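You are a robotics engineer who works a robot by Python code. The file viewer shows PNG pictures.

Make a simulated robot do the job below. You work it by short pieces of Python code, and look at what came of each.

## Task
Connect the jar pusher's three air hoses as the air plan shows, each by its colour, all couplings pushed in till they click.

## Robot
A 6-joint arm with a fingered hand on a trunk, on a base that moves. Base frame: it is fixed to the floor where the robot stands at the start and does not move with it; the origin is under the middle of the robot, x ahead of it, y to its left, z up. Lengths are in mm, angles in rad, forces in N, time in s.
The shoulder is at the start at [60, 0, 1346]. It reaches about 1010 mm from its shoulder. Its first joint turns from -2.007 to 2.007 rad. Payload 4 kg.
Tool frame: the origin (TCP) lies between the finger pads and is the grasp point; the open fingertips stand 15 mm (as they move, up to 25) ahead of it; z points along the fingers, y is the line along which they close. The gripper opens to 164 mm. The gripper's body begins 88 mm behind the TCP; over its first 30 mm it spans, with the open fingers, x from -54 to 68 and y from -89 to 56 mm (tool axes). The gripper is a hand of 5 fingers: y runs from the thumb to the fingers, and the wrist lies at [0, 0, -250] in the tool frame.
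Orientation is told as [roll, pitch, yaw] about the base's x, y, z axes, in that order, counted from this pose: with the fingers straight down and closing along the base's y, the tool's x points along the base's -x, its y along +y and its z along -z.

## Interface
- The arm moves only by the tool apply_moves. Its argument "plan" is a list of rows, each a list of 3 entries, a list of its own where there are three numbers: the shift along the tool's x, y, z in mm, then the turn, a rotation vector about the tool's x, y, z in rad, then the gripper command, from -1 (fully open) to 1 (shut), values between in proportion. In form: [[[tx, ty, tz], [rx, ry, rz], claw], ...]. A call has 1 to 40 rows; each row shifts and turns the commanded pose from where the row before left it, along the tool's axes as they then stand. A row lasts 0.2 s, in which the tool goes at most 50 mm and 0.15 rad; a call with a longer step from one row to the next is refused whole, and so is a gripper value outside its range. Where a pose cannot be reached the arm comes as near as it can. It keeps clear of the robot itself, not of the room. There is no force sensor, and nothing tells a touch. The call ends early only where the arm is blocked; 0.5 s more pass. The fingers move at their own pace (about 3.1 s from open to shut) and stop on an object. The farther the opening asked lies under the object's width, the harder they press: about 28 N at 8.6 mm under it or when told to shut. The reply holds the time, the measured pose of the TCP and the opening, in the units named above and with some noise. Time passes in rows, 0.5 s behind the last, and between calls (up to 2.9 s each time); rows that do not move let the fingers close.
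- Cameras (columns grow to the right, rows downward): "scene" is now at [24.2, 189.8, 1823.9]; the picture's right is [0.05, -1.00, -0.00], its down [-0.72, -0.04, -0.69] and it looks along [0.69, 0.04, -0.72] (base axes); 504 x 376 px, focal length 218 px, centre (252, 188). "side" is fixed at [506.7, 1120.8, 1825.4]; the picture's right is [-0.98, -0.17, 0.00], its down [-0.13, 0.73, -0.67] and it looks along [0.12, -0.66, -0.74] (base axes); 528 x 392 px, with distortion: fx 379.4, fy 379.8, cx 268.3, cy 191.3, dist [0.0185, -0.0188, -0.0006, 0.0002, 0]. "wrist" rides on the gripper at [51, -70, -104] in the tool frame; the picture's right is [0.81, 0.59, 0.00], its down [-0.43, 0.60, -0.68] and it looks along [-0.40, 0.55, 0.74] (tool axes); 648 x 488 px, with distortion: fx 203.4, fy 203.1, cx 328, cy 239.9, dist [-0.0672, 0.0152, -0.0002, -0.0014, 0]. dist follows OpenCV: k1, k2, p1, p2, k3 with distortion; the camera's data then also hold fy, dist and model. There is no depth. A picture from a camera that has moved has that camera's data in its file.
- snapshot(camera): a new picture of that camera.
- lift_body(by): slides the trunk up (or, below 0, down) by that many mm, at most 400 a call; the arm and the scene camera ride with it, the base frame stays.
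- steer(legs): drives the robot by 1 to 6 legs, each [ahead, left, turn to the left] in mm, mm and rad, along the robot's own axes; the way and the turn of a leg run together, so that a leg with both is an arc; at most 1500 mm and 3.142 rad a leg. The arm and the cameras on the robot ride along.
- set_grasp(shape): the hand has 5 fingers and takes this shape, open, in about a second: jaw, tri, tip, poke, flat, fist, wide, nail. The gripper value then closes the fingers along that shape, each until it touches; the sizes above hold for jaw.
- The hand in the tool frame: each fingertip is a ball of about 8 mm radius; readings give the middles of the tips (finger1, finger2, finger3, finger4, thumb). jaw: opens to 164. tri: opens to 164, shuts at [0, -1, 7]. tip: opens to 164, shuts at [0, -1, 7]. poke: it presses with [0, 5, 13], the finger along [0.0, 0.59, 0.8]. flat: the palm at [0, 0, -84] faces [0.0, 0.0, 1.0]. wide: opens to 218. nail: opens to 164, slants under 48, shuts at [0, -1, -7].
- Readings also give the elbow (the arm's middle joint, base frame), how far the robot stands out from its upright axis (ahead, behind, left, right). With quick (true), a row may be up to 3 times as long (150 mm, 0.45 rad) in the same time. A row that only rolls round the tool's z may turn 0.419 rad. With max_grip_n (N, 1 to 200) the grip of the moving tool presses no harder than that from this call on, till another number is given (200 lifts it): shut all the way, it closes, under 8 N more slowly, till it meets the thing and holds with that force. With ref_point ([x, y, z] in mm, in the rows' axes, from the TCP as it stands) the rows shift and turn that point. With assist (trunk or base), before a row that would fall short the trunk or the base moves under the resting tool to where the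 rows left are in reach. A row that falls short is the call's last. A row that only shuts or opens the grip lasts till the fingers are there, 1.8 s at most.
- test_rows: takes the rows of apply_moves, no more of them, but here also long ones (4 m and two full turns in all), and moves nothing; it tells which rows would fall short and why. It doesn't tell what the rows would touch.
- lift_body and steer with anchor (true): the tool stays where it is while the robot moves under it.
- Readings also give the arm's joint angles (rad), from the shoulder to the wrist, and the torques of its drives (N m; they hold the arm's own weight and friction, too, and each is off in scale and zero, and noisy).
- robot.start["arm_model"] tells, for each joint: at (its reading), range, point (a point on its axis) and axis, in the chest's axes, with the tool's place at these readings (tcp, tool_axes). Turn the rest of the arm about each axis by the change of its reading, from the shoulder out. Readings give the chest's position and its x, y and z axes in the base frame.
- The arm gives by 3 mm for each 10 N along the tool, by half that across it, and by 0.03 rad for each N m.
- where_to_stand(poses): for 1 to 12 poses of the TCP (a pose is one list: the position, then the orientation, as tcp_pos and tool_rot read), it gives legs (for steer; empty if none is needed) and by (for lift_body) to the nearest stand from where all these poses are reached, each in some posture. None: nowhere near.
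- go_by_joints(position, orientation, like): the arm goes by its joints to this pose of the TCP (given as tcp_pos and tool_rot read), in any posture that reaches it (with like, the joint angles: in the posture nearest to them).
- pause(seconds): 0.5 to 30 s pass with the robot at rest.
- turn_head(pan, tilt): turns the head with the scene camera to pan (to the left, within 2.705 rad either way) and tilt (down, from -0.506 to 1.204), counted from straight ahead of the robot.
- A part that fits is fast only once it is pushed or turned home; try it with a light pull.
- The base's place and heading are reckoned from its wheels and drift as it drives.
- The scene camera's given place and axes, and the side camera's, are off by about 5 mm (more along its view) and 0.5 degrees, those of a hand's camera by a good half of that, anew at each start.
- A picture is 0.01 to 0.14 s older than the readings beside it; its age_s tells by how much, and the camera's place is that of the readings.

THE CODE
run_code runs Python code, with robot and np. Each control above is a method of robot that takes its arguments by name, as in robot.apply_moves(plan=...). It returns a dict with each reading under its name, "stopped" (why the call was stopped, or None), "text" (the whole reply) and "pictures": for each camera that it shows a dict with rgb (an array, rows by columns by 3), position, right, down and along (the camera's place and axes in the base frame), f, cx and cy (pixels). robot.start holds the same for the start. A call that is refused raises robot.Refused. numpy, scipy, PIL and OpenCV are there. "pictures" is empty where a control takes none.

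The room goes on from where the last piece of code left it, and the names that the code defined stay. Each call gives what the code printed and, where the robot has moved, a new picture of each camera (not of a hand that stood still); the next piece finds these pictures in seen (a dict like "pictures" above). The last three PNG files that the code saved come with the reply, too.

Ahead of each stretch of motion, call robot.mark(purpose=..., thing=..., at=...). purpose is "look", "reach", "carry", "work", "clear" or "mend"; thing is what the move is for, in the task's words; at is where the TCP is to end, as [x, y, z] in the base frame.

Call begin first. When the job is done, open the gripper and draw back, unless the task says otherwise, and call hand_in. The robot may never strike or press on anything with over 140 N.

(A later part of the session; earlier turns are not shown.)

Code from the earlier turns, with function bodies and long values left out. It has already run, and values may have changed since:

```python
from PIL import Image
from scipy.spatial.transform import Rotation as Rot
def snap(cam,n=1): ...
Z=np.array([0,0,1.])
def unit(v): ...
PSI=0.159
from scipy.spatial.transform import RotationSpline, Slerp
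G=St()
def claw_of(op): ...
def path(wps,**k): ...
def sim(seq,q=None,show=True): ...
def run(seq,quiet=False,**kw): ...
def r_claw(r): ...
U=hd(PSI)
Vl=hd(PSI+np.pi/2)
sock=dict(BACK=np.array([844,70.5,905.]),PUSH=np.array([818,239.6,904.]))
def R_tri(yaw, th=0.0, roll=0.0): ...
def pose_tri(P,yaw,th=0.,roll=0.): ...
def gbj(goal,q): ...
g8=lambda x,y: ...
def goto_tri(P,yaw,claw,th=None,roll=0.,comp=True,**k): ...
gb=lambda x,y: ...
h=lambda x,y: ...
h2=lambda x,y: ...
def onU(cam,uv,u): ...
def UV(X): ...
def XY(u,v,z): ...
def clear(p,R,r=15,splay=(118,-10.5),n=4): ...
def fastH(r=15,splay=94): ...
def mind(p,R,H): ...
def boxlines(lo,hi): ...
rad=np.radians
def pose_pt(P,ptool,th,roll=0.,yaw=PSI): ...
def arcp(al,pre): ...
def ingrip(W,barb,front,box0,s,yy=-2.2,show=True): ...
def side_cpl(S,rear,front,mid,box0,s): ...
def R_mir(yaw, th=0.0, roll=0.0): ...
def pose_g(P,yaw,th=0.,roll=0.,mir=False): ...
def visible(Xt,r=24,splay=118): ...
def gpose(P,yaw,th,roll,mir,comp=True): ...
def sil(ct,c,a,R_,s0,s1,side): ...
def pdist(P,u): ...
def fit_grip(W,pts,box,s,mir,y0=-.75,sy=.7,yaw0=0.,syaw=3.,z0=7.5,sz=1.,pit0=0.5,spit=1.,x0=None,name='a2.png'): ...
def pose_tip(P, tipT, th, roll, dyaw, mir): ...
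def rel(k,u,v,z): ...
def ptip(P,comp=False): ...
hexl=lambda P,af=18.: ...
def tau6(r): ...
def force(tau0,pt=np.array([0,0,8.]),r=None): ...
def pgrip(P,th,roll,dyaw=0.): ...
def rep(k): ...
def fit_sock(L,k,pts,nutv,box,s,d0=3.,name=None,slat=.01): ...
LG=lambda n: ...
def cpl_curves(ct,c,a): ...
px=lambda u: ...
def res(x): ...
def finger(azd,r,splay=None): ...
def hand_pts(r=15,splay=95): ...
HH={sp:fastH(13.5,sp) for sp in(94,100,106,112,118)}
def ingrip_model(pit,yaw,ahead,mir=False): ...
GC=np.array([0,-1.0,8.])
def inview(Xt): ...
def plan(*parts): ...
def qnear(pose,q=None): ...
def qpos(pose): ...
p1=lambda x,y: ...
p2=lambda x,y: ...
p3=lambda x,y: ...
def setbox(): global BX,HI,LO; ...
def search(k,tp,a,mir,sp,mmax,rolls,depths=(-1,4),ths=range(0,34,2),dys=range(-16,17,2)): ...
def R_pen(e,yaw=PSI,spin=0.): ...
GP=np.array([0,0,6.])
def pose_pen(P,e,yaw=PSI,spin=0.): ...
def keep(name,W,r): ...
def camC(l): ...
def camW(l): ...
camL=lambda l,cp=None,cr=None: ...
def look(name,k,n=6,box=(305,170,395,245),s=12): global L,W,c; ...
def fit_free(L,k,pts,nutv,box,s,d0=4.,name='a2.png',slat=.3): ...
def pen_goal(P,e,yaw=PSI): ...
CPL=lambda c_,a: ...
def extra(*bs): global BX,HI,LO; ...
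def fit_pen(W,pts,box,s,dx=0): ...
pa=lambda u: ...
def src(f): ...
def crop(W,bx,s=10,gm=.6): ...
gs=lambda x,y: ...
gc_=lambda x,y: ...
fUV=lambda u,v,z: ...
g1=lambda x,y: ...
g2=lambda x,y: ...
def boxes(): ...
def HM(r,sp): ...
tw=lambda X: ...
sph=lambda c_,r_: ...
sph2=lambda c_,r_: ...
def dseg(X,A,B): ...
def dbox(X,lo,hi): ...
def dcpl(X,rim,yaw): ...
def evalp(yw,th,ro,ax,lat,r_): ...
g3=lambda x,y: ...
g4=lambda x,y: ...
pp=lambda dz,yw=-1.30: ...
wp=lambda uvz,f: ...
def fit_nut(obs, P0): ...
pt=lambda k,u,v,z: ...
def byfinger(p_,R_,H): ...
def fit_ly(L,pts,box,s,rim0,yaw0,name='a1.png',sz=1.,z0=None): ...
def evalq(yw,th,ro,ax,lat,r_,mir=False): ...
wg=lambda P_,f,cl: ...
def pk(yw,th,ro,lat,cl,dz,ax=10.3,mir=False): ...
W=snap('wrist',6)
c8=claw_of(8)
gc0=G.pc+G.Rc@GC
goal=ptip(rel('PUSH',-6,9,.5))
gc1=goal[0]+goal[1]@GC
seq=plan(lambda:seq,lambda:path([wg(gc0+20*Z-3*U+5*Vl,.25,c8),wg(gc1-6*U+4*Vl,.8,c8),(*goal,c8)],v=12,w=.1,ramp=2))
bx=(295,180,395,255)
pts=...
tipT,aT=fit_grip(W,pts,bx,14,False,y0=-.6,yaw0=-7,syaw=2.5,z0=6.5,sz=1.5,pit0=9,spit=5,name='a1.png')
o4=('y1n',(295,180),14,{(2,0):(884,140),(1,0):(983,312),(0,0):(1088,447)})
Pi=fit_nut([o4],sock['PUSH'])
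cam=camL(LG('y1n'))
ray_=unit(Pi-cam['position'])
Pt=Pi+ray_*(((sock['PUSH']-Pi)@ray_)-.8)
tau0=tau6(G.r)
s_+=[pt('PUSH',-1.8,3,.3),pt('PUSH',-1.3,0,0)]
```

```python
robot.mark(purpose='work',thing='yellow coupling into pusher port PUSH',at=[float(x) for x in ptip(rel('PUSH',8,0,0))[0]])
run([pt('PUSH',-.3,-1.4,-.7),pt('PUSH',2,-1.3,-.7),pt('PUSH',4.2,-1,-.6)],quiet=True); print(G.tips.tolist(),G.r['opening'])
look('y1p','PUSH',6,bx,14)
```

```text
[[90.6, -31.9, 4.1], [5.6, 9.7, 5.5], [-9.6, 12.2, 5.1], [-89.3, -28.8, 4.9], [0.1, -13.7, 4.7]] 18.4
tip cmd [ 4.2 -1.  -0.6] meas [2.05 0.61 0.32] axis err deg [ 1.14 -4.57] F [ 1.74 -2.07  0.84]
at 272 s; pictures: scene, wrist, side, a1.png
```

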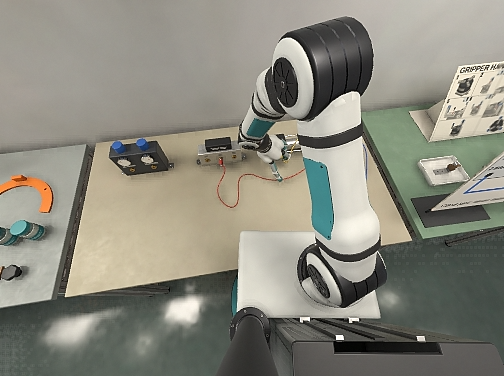

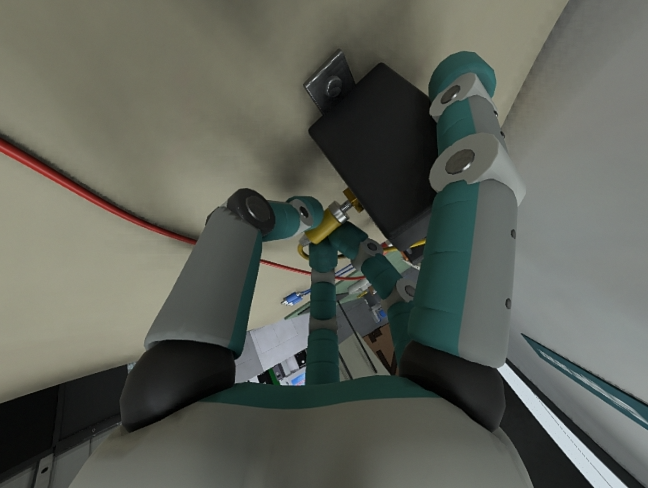

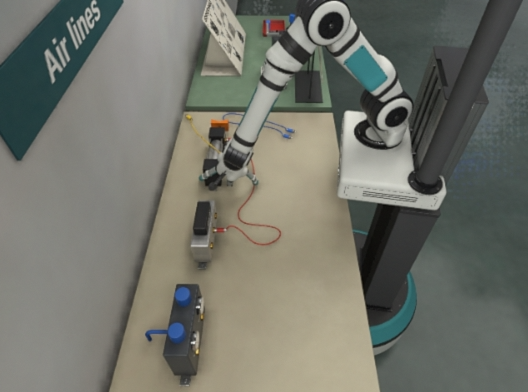

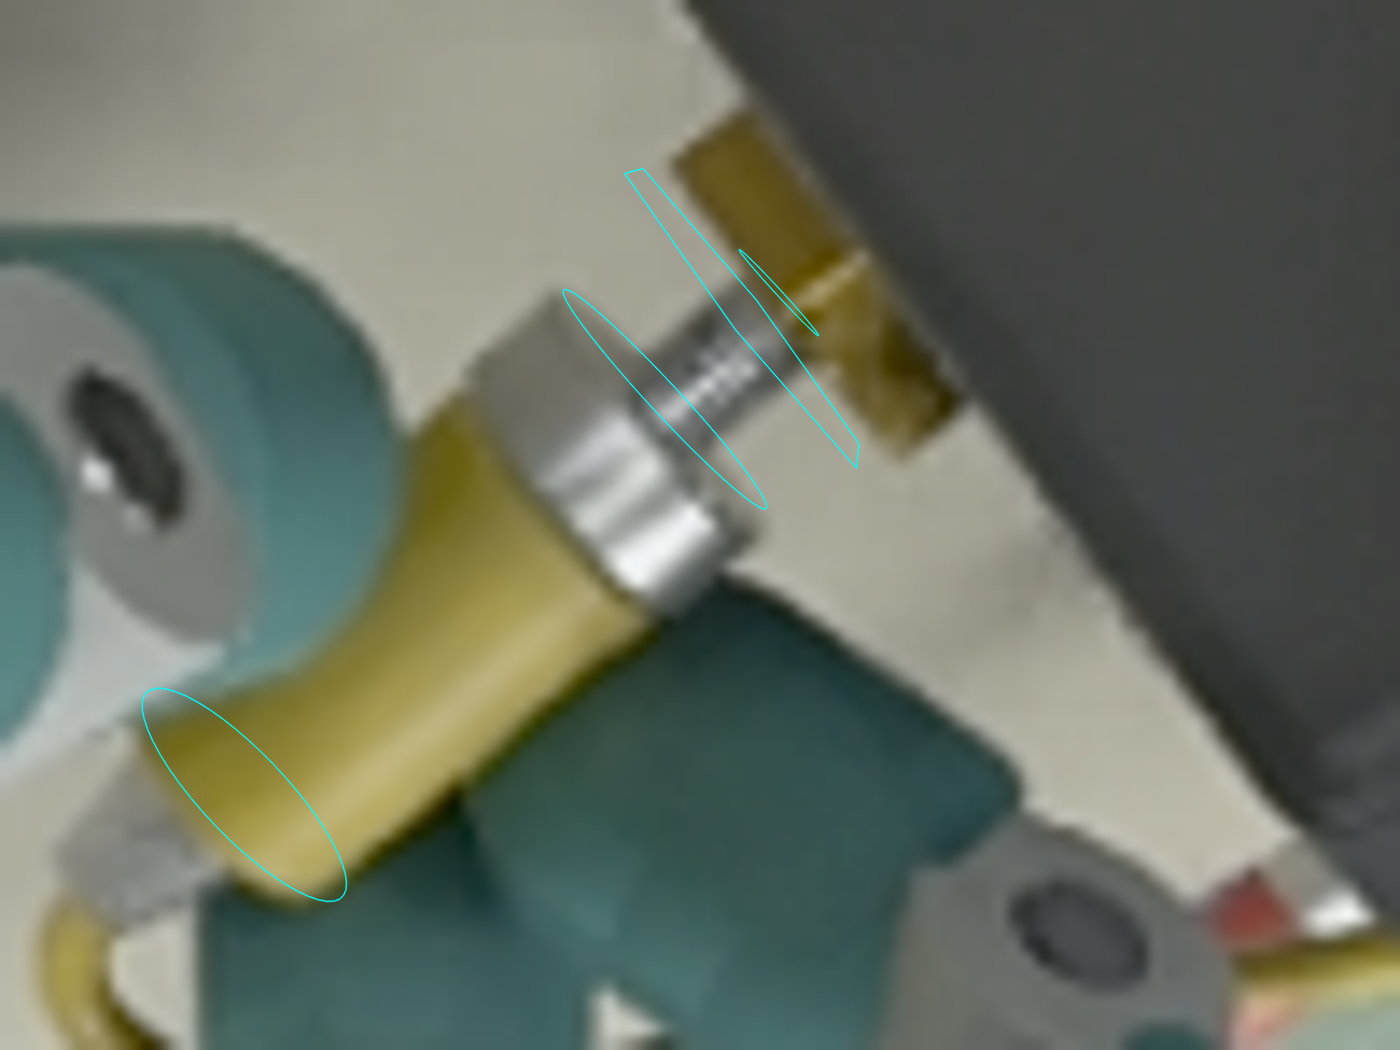

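```python
run([pt('PUSH',6,-1,-.6),pt('PUSH',7.8,-1,-.6)],quiet=True); print(G.tips.tolist(),G.r['opening'])
look('y1q','PUSH',6,bx,14)
```

```text
[[90.2, -31.1, 5.1], [7.3, 9.7, 4.3], [-8.2, 11.6, 4.3], [-89.3, -28.8, 4.9], [0.1, -13.7, 4.7]] 18.8
tip cmd [ 7.8 -1.  -0.6] meas [ 4.89 -2.42  1.2 ] axis err deg [ 1.14 -4.57] F [ 5.88 -1.96  1.19]
at 273 s; pictures: scene, wrist, side, a1.png
```

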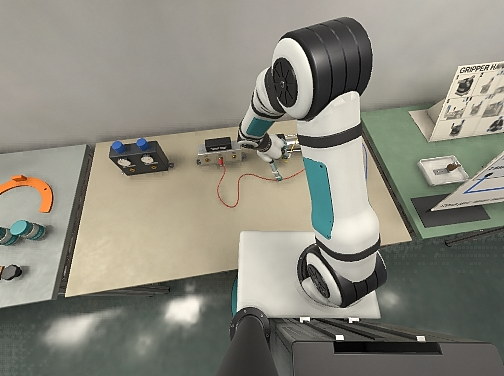

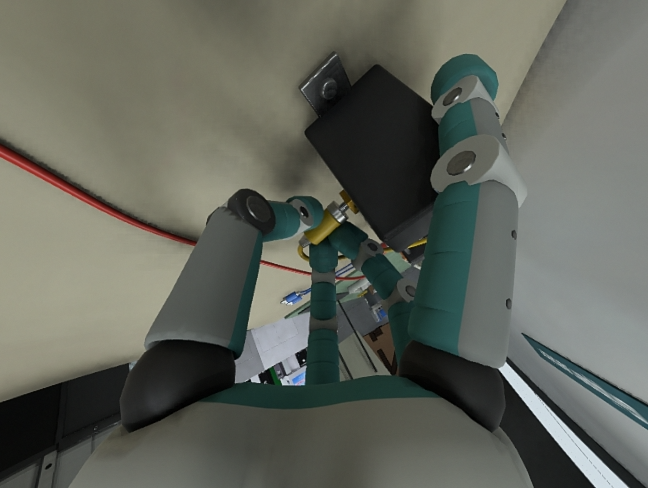

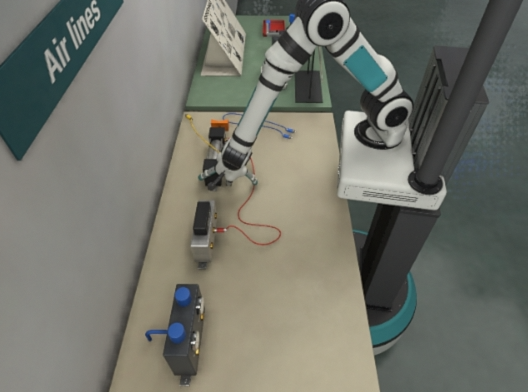

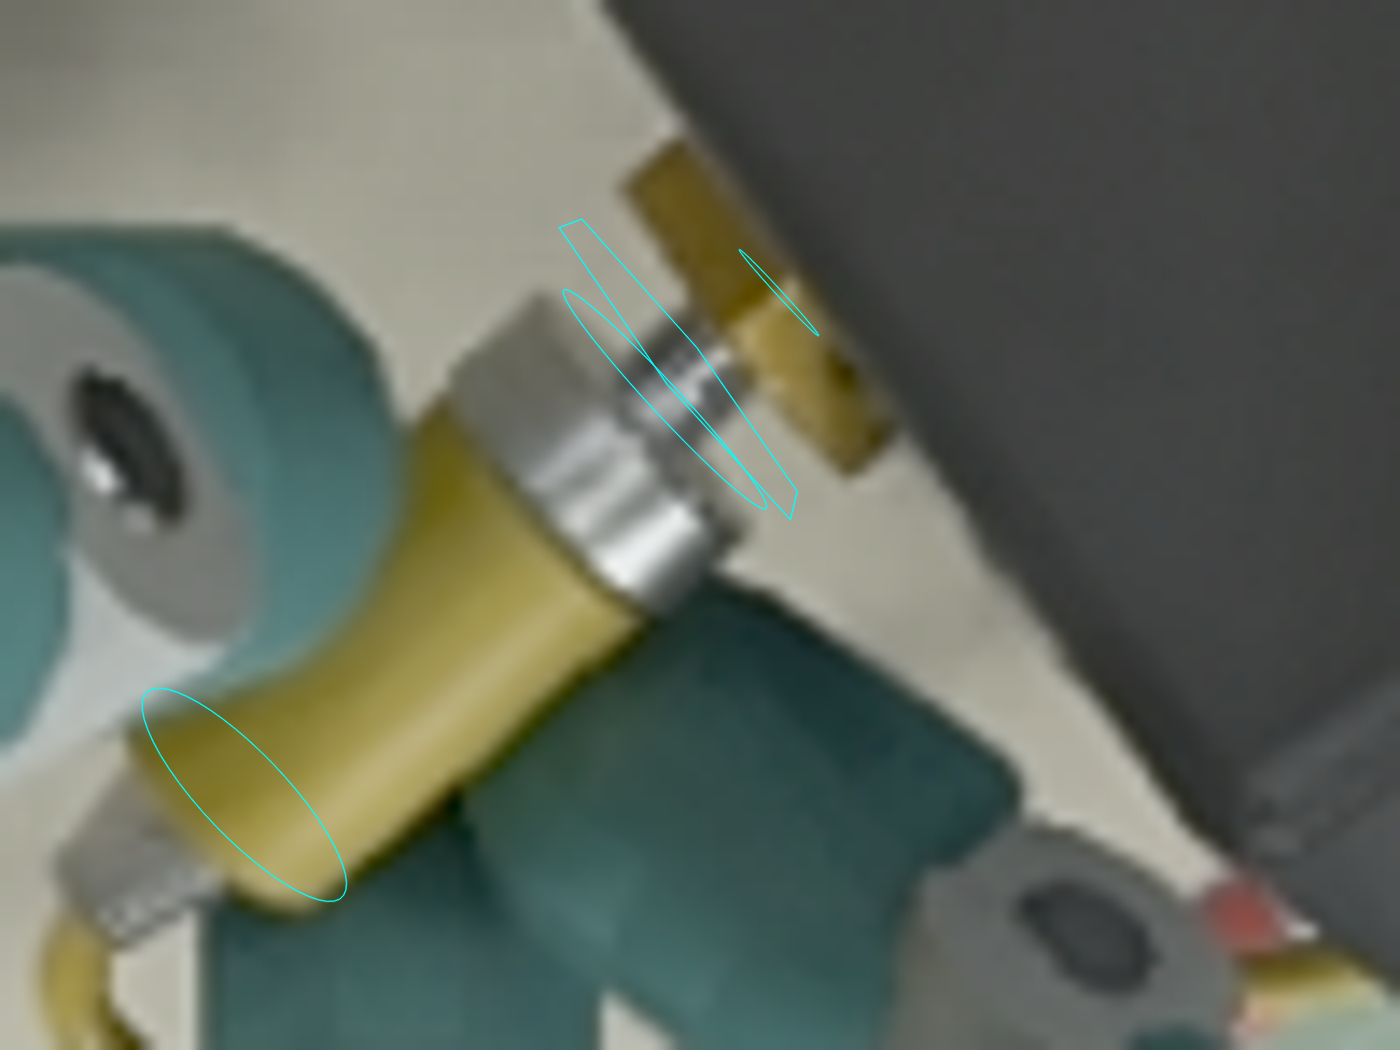

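```python
G.claw=claw_of(4)
ORI=(rad(12),rad(-33),rad(-3.5)); s_=[pt('PUSH',7.8,-1,-.4),pt('PUSH',8.2,-1,-.3)]
ORI=(rad(13),rad(-33),rad(-4)); s_+=[pt('PUSH',10.3,-.8,-.2),pt('PUSH',12.5,-.6,0)]
run(s_,quiet=True,max_grip_n=22); print(G.tips.tolist(),G.r['opening'])
look('y1r','PUSH',6,bx,14)
```

```text
[[89.8, -30.0, 5.1], [4.6, 10.4, 3.3], [-7.8, 10.7, 5.0], [-89.3, -28.8, 4.9], [0.7, -13.1, 3.3]] 19.3
tip cmd [12.5 -0.6  0. ] meas [ 6.73 -1.54  0.64] axis err deg [ 1.42 -2.36] F [ 9.48 -3.    1.28]
at 275 s; pictures: scene, wrist, side, a1.png
```

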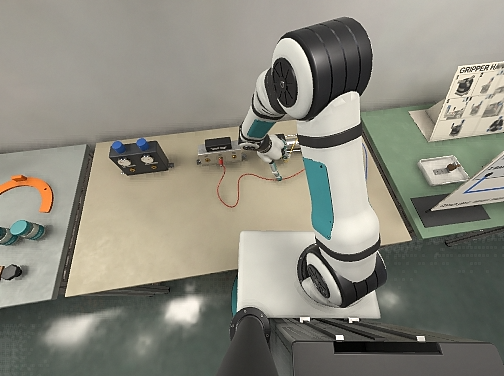

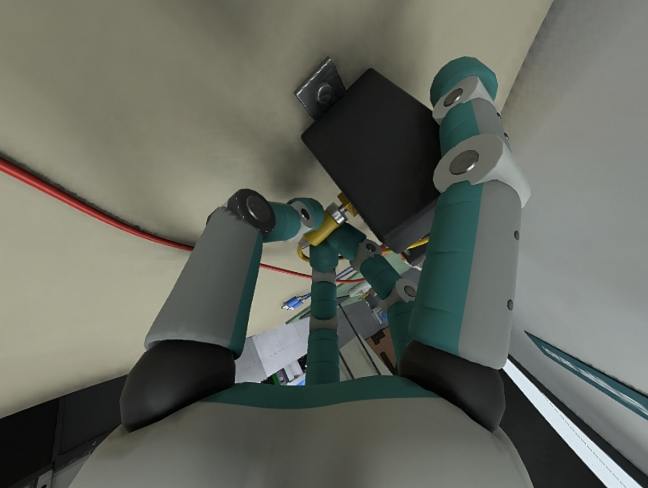

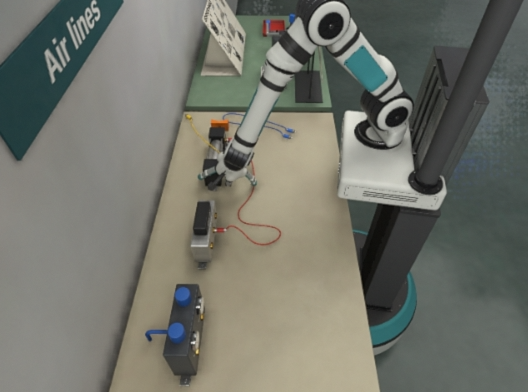

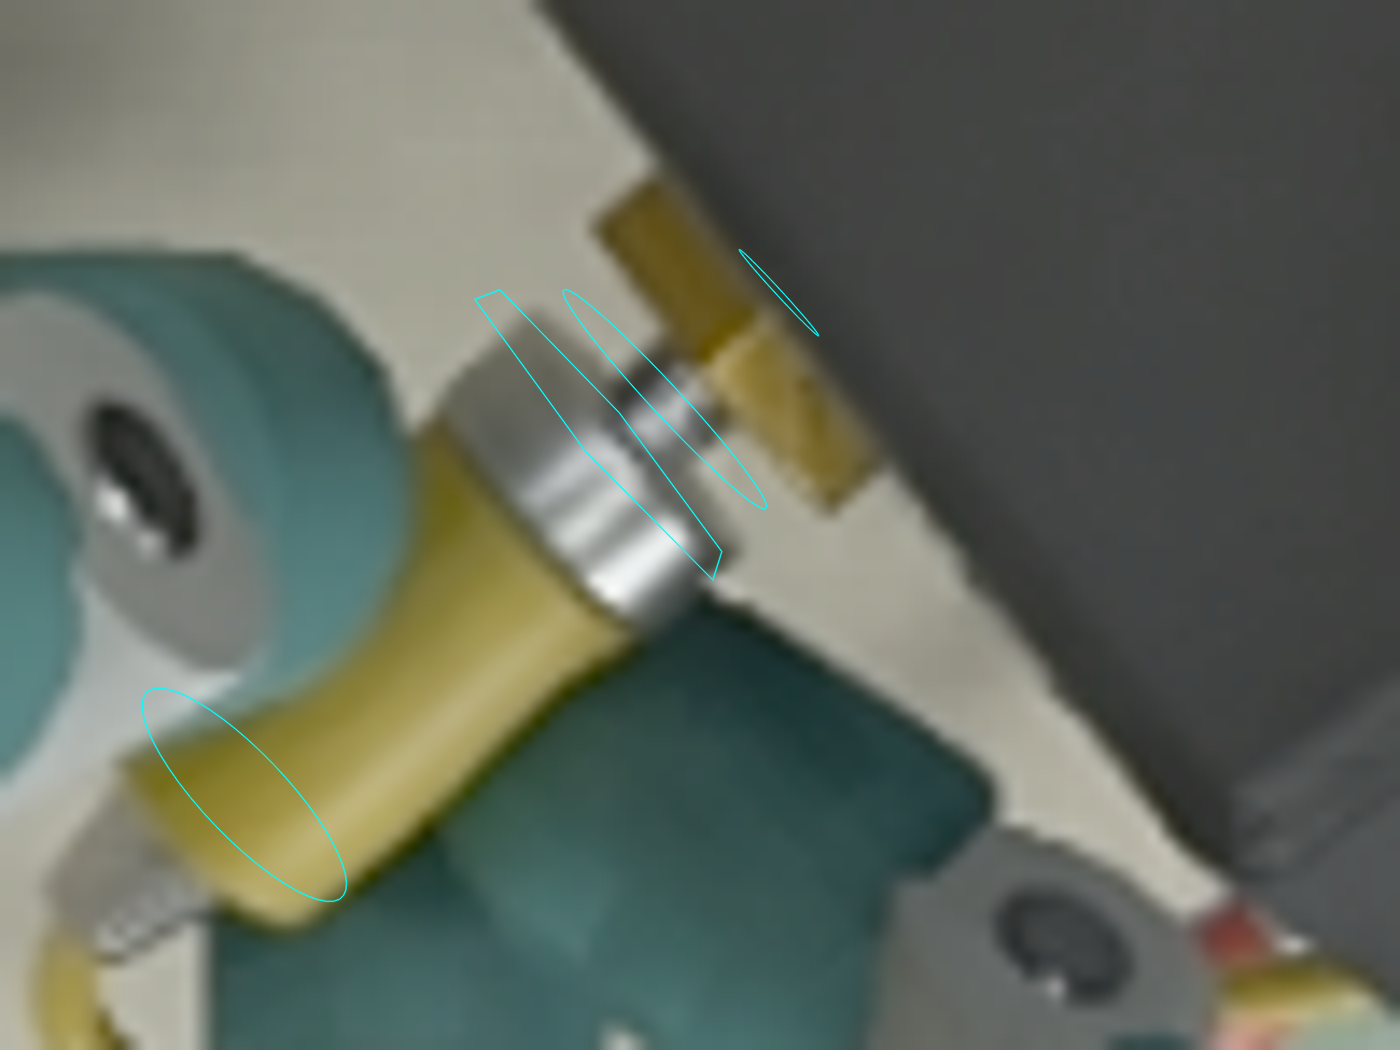

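```python
run([pt('PUSH',15,-.5,0),pt('PUSH',17.3,-.4,0),pt('PUSH',19.5,-.3,0)],quiet=True); print(G.tips.tolist(),G.r['opening'])
look('y1s','PUSH',6,bx,14)
```

```text
[[88.3, -29.1, 5.1], [5.2, 10.3, 2.9], [-7.8, 10.7, 5.0], [-89.3, -28.8, 4.9], [0.7, -13.1, 3.3]] 19.3
tip cmd [19.5 -0.3  0. ] meas [11.54 -1.13  1.66] axis err deg [ 1.42 -2.36] F [13.47 -2.53  2.43]
at 276 s; pictures: scene, wrist, side, a1.png
```

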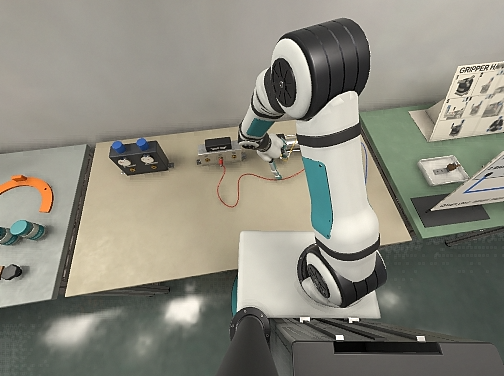

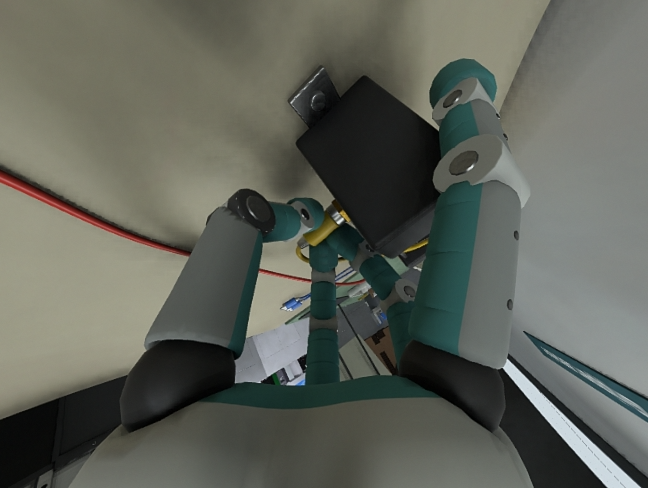

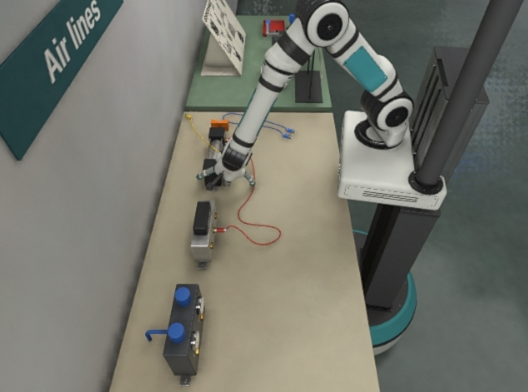

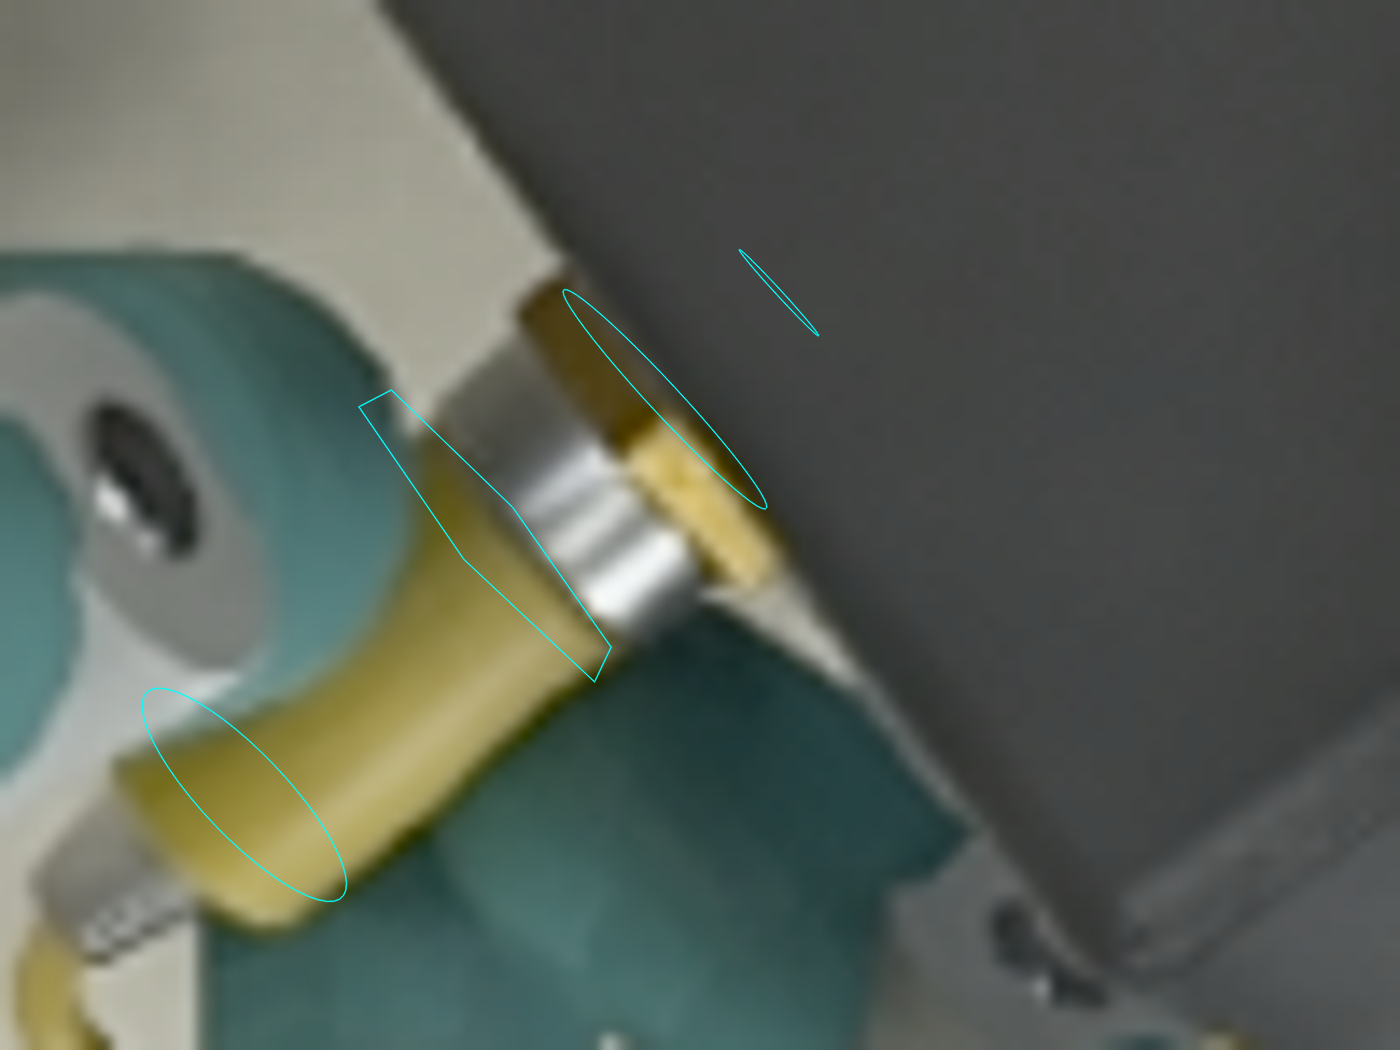

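```python
run([pt('PUSH',22,-.3,0)],quiet=True); print('push',force(tau0)[0]); Wa=snap('wrist',6)
robot.mark(purpose='work',thing='light pull on the yellow coupling in PUSH',at=[float(x) for x in ptip(rel('PUSH',4.5,0,0))[0]])
run([pt('PUSH',17,-.3,0),pt('PUSH',12,-.3,0),pt('PUSH',7.5,-.3,0),pt('PUSH',4.5,-.3,0)],quiet=True); print('pull',force(tau0)[0],UV(G.p-G.pc)); Wb=snap('wrist',6)
b2=(300,185,370,250); Image.fromarray(np.hstack([crop(Wa,b2,11),crop(Wb,b2,11)])).save('a1.png')
```

```text
push [16.55 -1.75  2.88]
pull [-10.94  -0.22   1.96] [ 5.13 -0.49  2.98]
at 277 s; pictures: scene, wrist, side, a1.png
```

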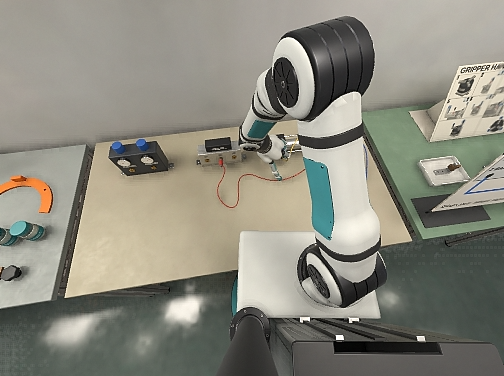

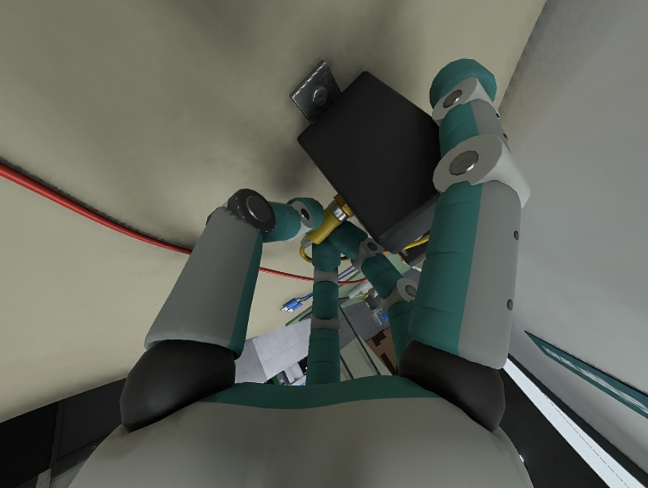

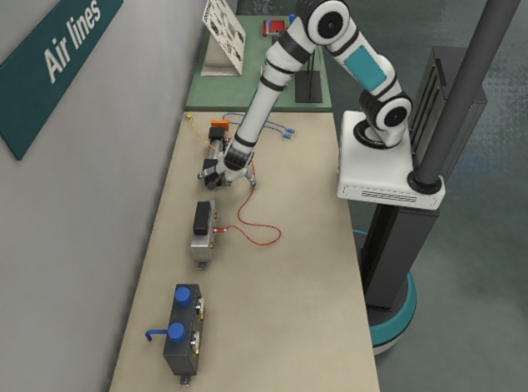

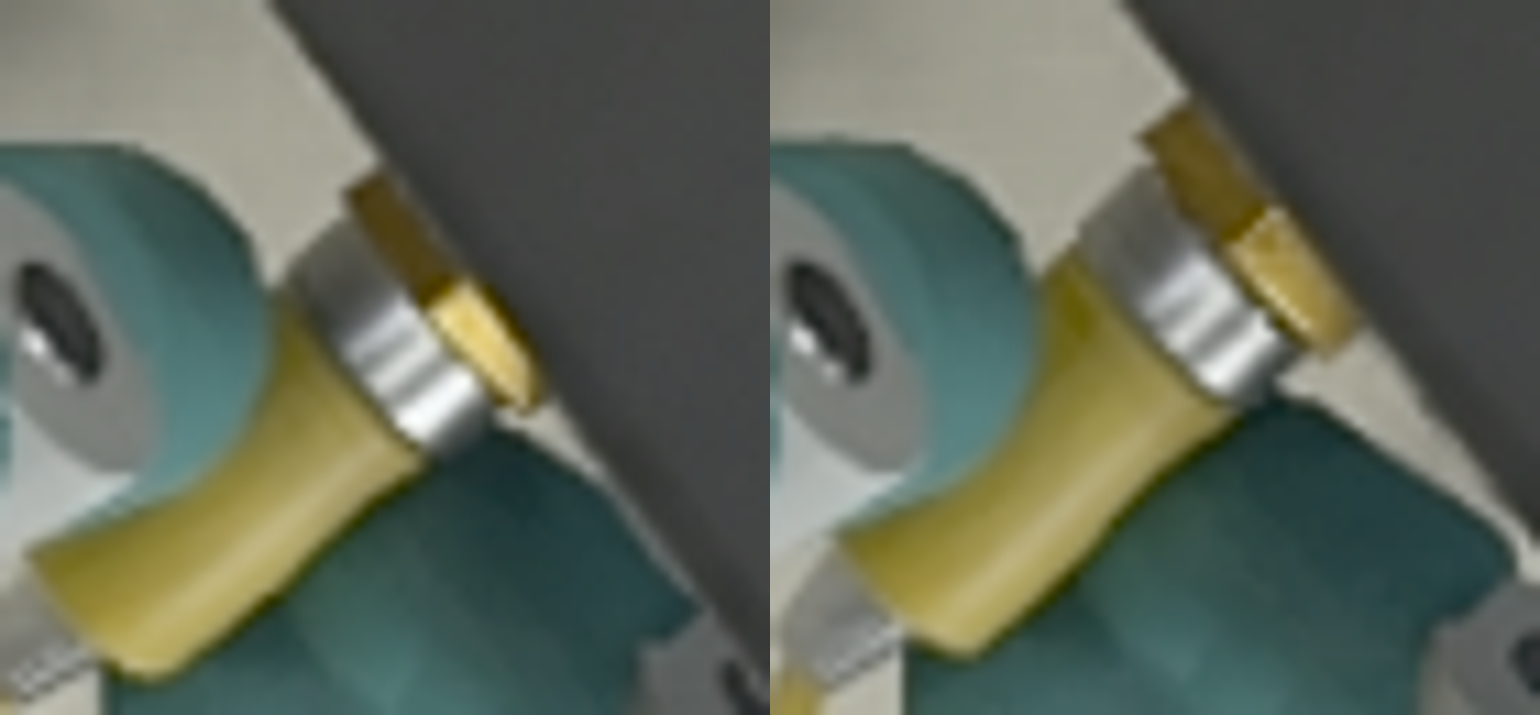

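```python
keep('y1t',Wb,G.r)
S=snap('side',8); C=snap('scene',8)
Image.fromarray(np.hstack([crop(S,(175,110,275,200),8,.8),crop(C,(250,110,350,200),8,.8)])).save('a2.png')
Image.fromarray(crop(Wb,(280,200,450,300),9,.7)).save('a1.png')
for u,dz,r_ in((4.5,0,17),(3,0,20),(2,0,22),(0,10,22),(-5,25,22)):
    p_,R_=ptip(rel('PUSH',u,0,0)); p_=p_-dz*R_[:,2]; print(u,dz,r_,clear(p_,R_,r_,n=5))
```

```text
4.5 0 17 f4/table:5 f2/PUSHcap:8 f2/rod:8 f2/tube:12 f1/PUSHcap:17
3 0 20 f4/table:5 f2/PUSHcap:8 f2/rod:8 f2/tube:12 f1/PUSHcap:17
2 0 22 f4/table:5 f2/PUSHcap:8 f2/rod:9 f2/tube:12 f1/PUSHcap:16
0 10 22 f4/table:13 f2/PUSHcap:14 f2/rod:14 f2/tube:19 f1/PUSHcap:21
-5 25 22 f2/PUSHcap:23 f2/rod:24 f4/table:25 f1/PUSHcap:27 f2/tube:32
at 277 s; pictures: a2.png, a1.png
```

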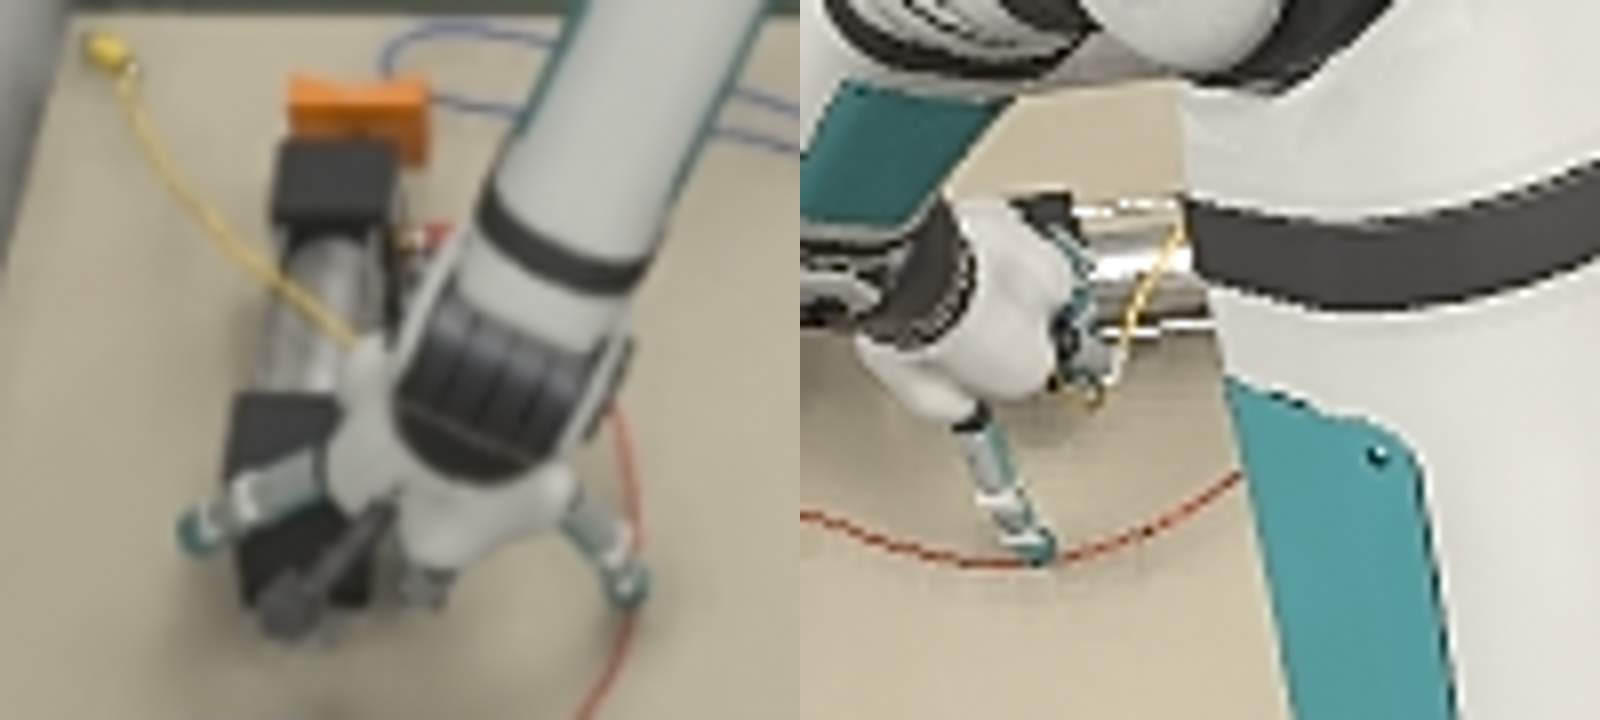

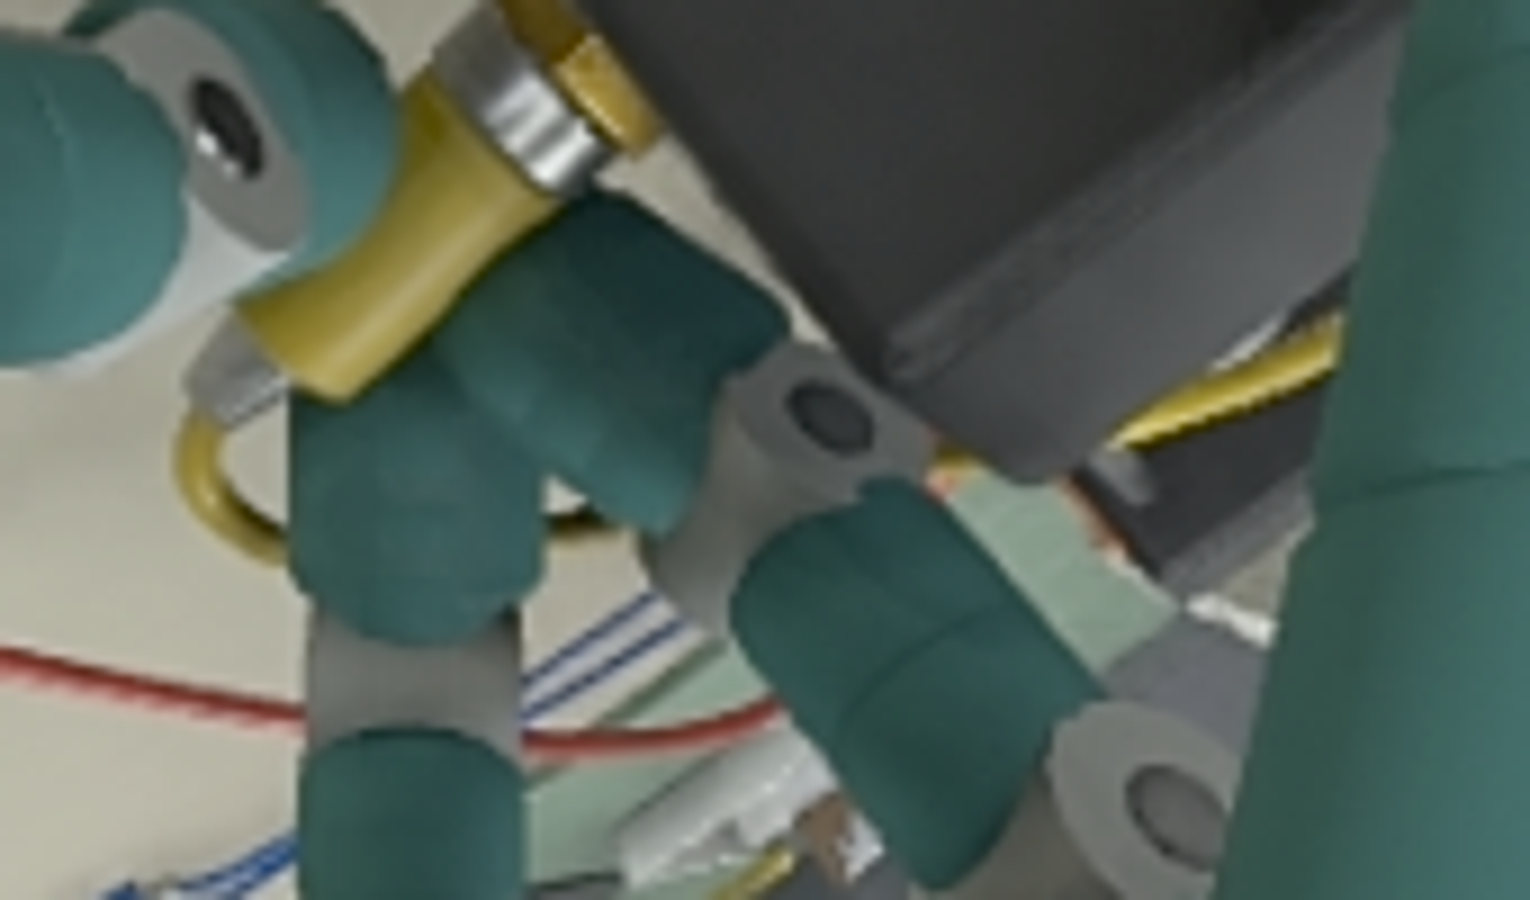

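```python
def pcage(P_,yaw,th=0.,ro=0.): 
    R_=R_tri(yaw,rad(th),rad(ro)); return np.array(P_,float)-R_@GP,R_
c19=r_claw(19.5)
print('now tips centre',UV(G.pc+G.Rc@GP)-UV(sock['PUSH']))
wps=[(*pcage(rel('PUSH',-24,0,-1),PSI-.06,11,-31),c19),(*pcage(rel('PUSH',-33,-1,-7),PSI-.04,6,-22),c19),(*pcage(rel('PUSH',-39,-2,-16),PSI,2,-12),c19)]
seq=plan(lambda:[(G.pc,G.Rc,r_claw(17)),(G.pc,G.Rc,c19)],lambda:path(wps,v=8,w=.08,ramp=1)); sim(seq)
PLUG=['BACK','A','PUSH']; setbox()
for p_,R_,c_ in seq: print(np.round(UV(p_+R_@GP)-UV(sock['PUSH'])),clear(p_,R_,8+41*(1-c_),n=5))
print(clear(*wps[-1][:2],8.5,n=5))
```

```text
now tips centre [-23.72  -2.25   2.38]
rows 9 end q [-0.26  0.54  2.1  -0.43  0.53  2.04] min margins [1.5  0.85 0.43 1.76 0.71 0.16] max step [0.04 0.02 0.02 0.13 0.04 0.16]
[-24.  -2.   2.] th/cplPUSH:-2 f3/cplPUSH:0 f2/cplPUSH:1 f4/table:5 f2/PUSHcap:8
[-24.  -2.   2.] th/cplPUSH:-0 f3/cplPUSH:2 f2/cplPUSH:3 f4/table:5 f2/PUSHcap:7
[-24.  -1.   1.] f3/cplPUSH:0 f2/cplPUSH:1 th/cplPUSH:2 f2/PUSHcap:5 f2/rod:6
[-25.   0.  -2.] f2/cplPUSH:-1 f3/cplPUSH:-0 f2/PUSHcap:4 th/cplPUSH:4 f2/rod:5
[-29.  -0.  -5.] f2/cplPUSH:0 f3/cplPUSH:2 th/cplPUSH:5 f2/PUSHcap:6 f2/rod:7
[-33.  -1.  -7.] f2/cplPUSH:1 f3/cplPUSH:5 th/cplPUSH:5 f1/PUSHcap:8 f2/PUSHcap:8
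[-36.  -1. -10.] f2/cplPUSH:2 f1/PUSHcap:6 th/cplPUSH:7 f3/cplPUSH:7 f2/PUSHcap:8
[-38.  -2. -14.] f1/PUSHcap:2 f2/cplPUSH:3 f2/PUSHcap:7 f2/rod:8 th/cplPUSH:9
[-39.  -2. -16.] f1/PUSHcap:0 f2/cplPUSH:4 f2/rod:6 f2/PUSHcap:8 th/cplPUSH:10
f2/cplPUSH:-3 f1/PUSHcap:0 th/cplPUSH:1 f3/cplPUSH:3 f2/PUSHcap:10
at 277 s; pictures: none, as the robot has not moved
```

```python
c21=r_claw(21)
wps=[(*pcage(rel('PUSH',-27,-1.5,1),PSI-.04,11,-31),c21),(*pcage(rel('PUSH',-36,-2.5,-6),PSI+.06,7,-24),c21),(*pcage(rel('PUSH',-43,-4,-16),PSI+.2,3,-18),c21)]
seq=plan(lambda:[(G.pc,G.Rc,r_claw(18)),(G.pc,G.Rc,c21)],lambda:path(wps,v=8,w=.08,ramp=1)); sim(seq)
for p_,R_,c_ in seq[2::2]: print(np.round(UV(p_+R_@GP)-UV(sock['PUSH'])),clear(p_,R_,8+41*(1-c_),n=4))
print(clear(*wps[-1][:2],8.5,94,n=5))
robot.mark(purpose='mend',thing='yellow hose, whose free end rolled against the wall',at=[float(x) for x in wps[-1][0]])
run(seq,max_grip_n=200)
W=snap('wrist',6); keep('y2a',W,G.r); Image.fromarray(crop(W,(260,160,440,300),8,.7)).save('a1.png')
S=snap('side',4); C=snap('scene',4)
Image.fromarray(np.hstack([crop(S,(175,110,275,200),8,.8),crop(C,(250,110,350,200),8,.8)])).save('a2.png')
```

```text
rows 8 end q [-0.31  0.52  2.16 -0.71  0.49  2.15] min margins [1.5  0.84 0.4  1.76 0.71 0.16] max step [0.04 0.02 0.02 0.08 0.06 0.15]
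[-25.  -2.   2.] th/cplPUSH:2 f3/cplPUSH:3 f2/cplPUSH:3 f2/PUSHcap:6
[-35.  -2.  -5.] f2/cplPUSH:2 th/cplPUSH:5 f3/cplPUSH:8 f2/PUSHcap:9
[-42.  -4. -13.] f2/cplPUSH:3 f2/PUSHcap:8 f2/rod:9 th/cplPUSH:11
f2/cplPUSH:-4 f4/table:5 th/cplPUSH:5 f3/cplPUSH:6 f1/PUSHcap:9
t 279.6 p [777.2 231.5 896.3] err [3.1 1.2 4. ] rot err mrad [-3.1 -6.8  2.1] open 25.4
 tips [[113.0, -37.3, -11.1], [12.5, 16.9, 7.1], [-6.3, 15.0, 5.0], [-109.3, -34.1, -7.0], [-0.2, -21.0, 6.7]]
 q [-0.312, 0.518, 0.0, 2.157, -0.707, 0.496, 2.147] tau [0.98, -15.56, 0.87, -0.56, 0.31, 1.09, -0.2]
at 280 s; pictures: scene, wrist, side, a1.png, a2.png
```

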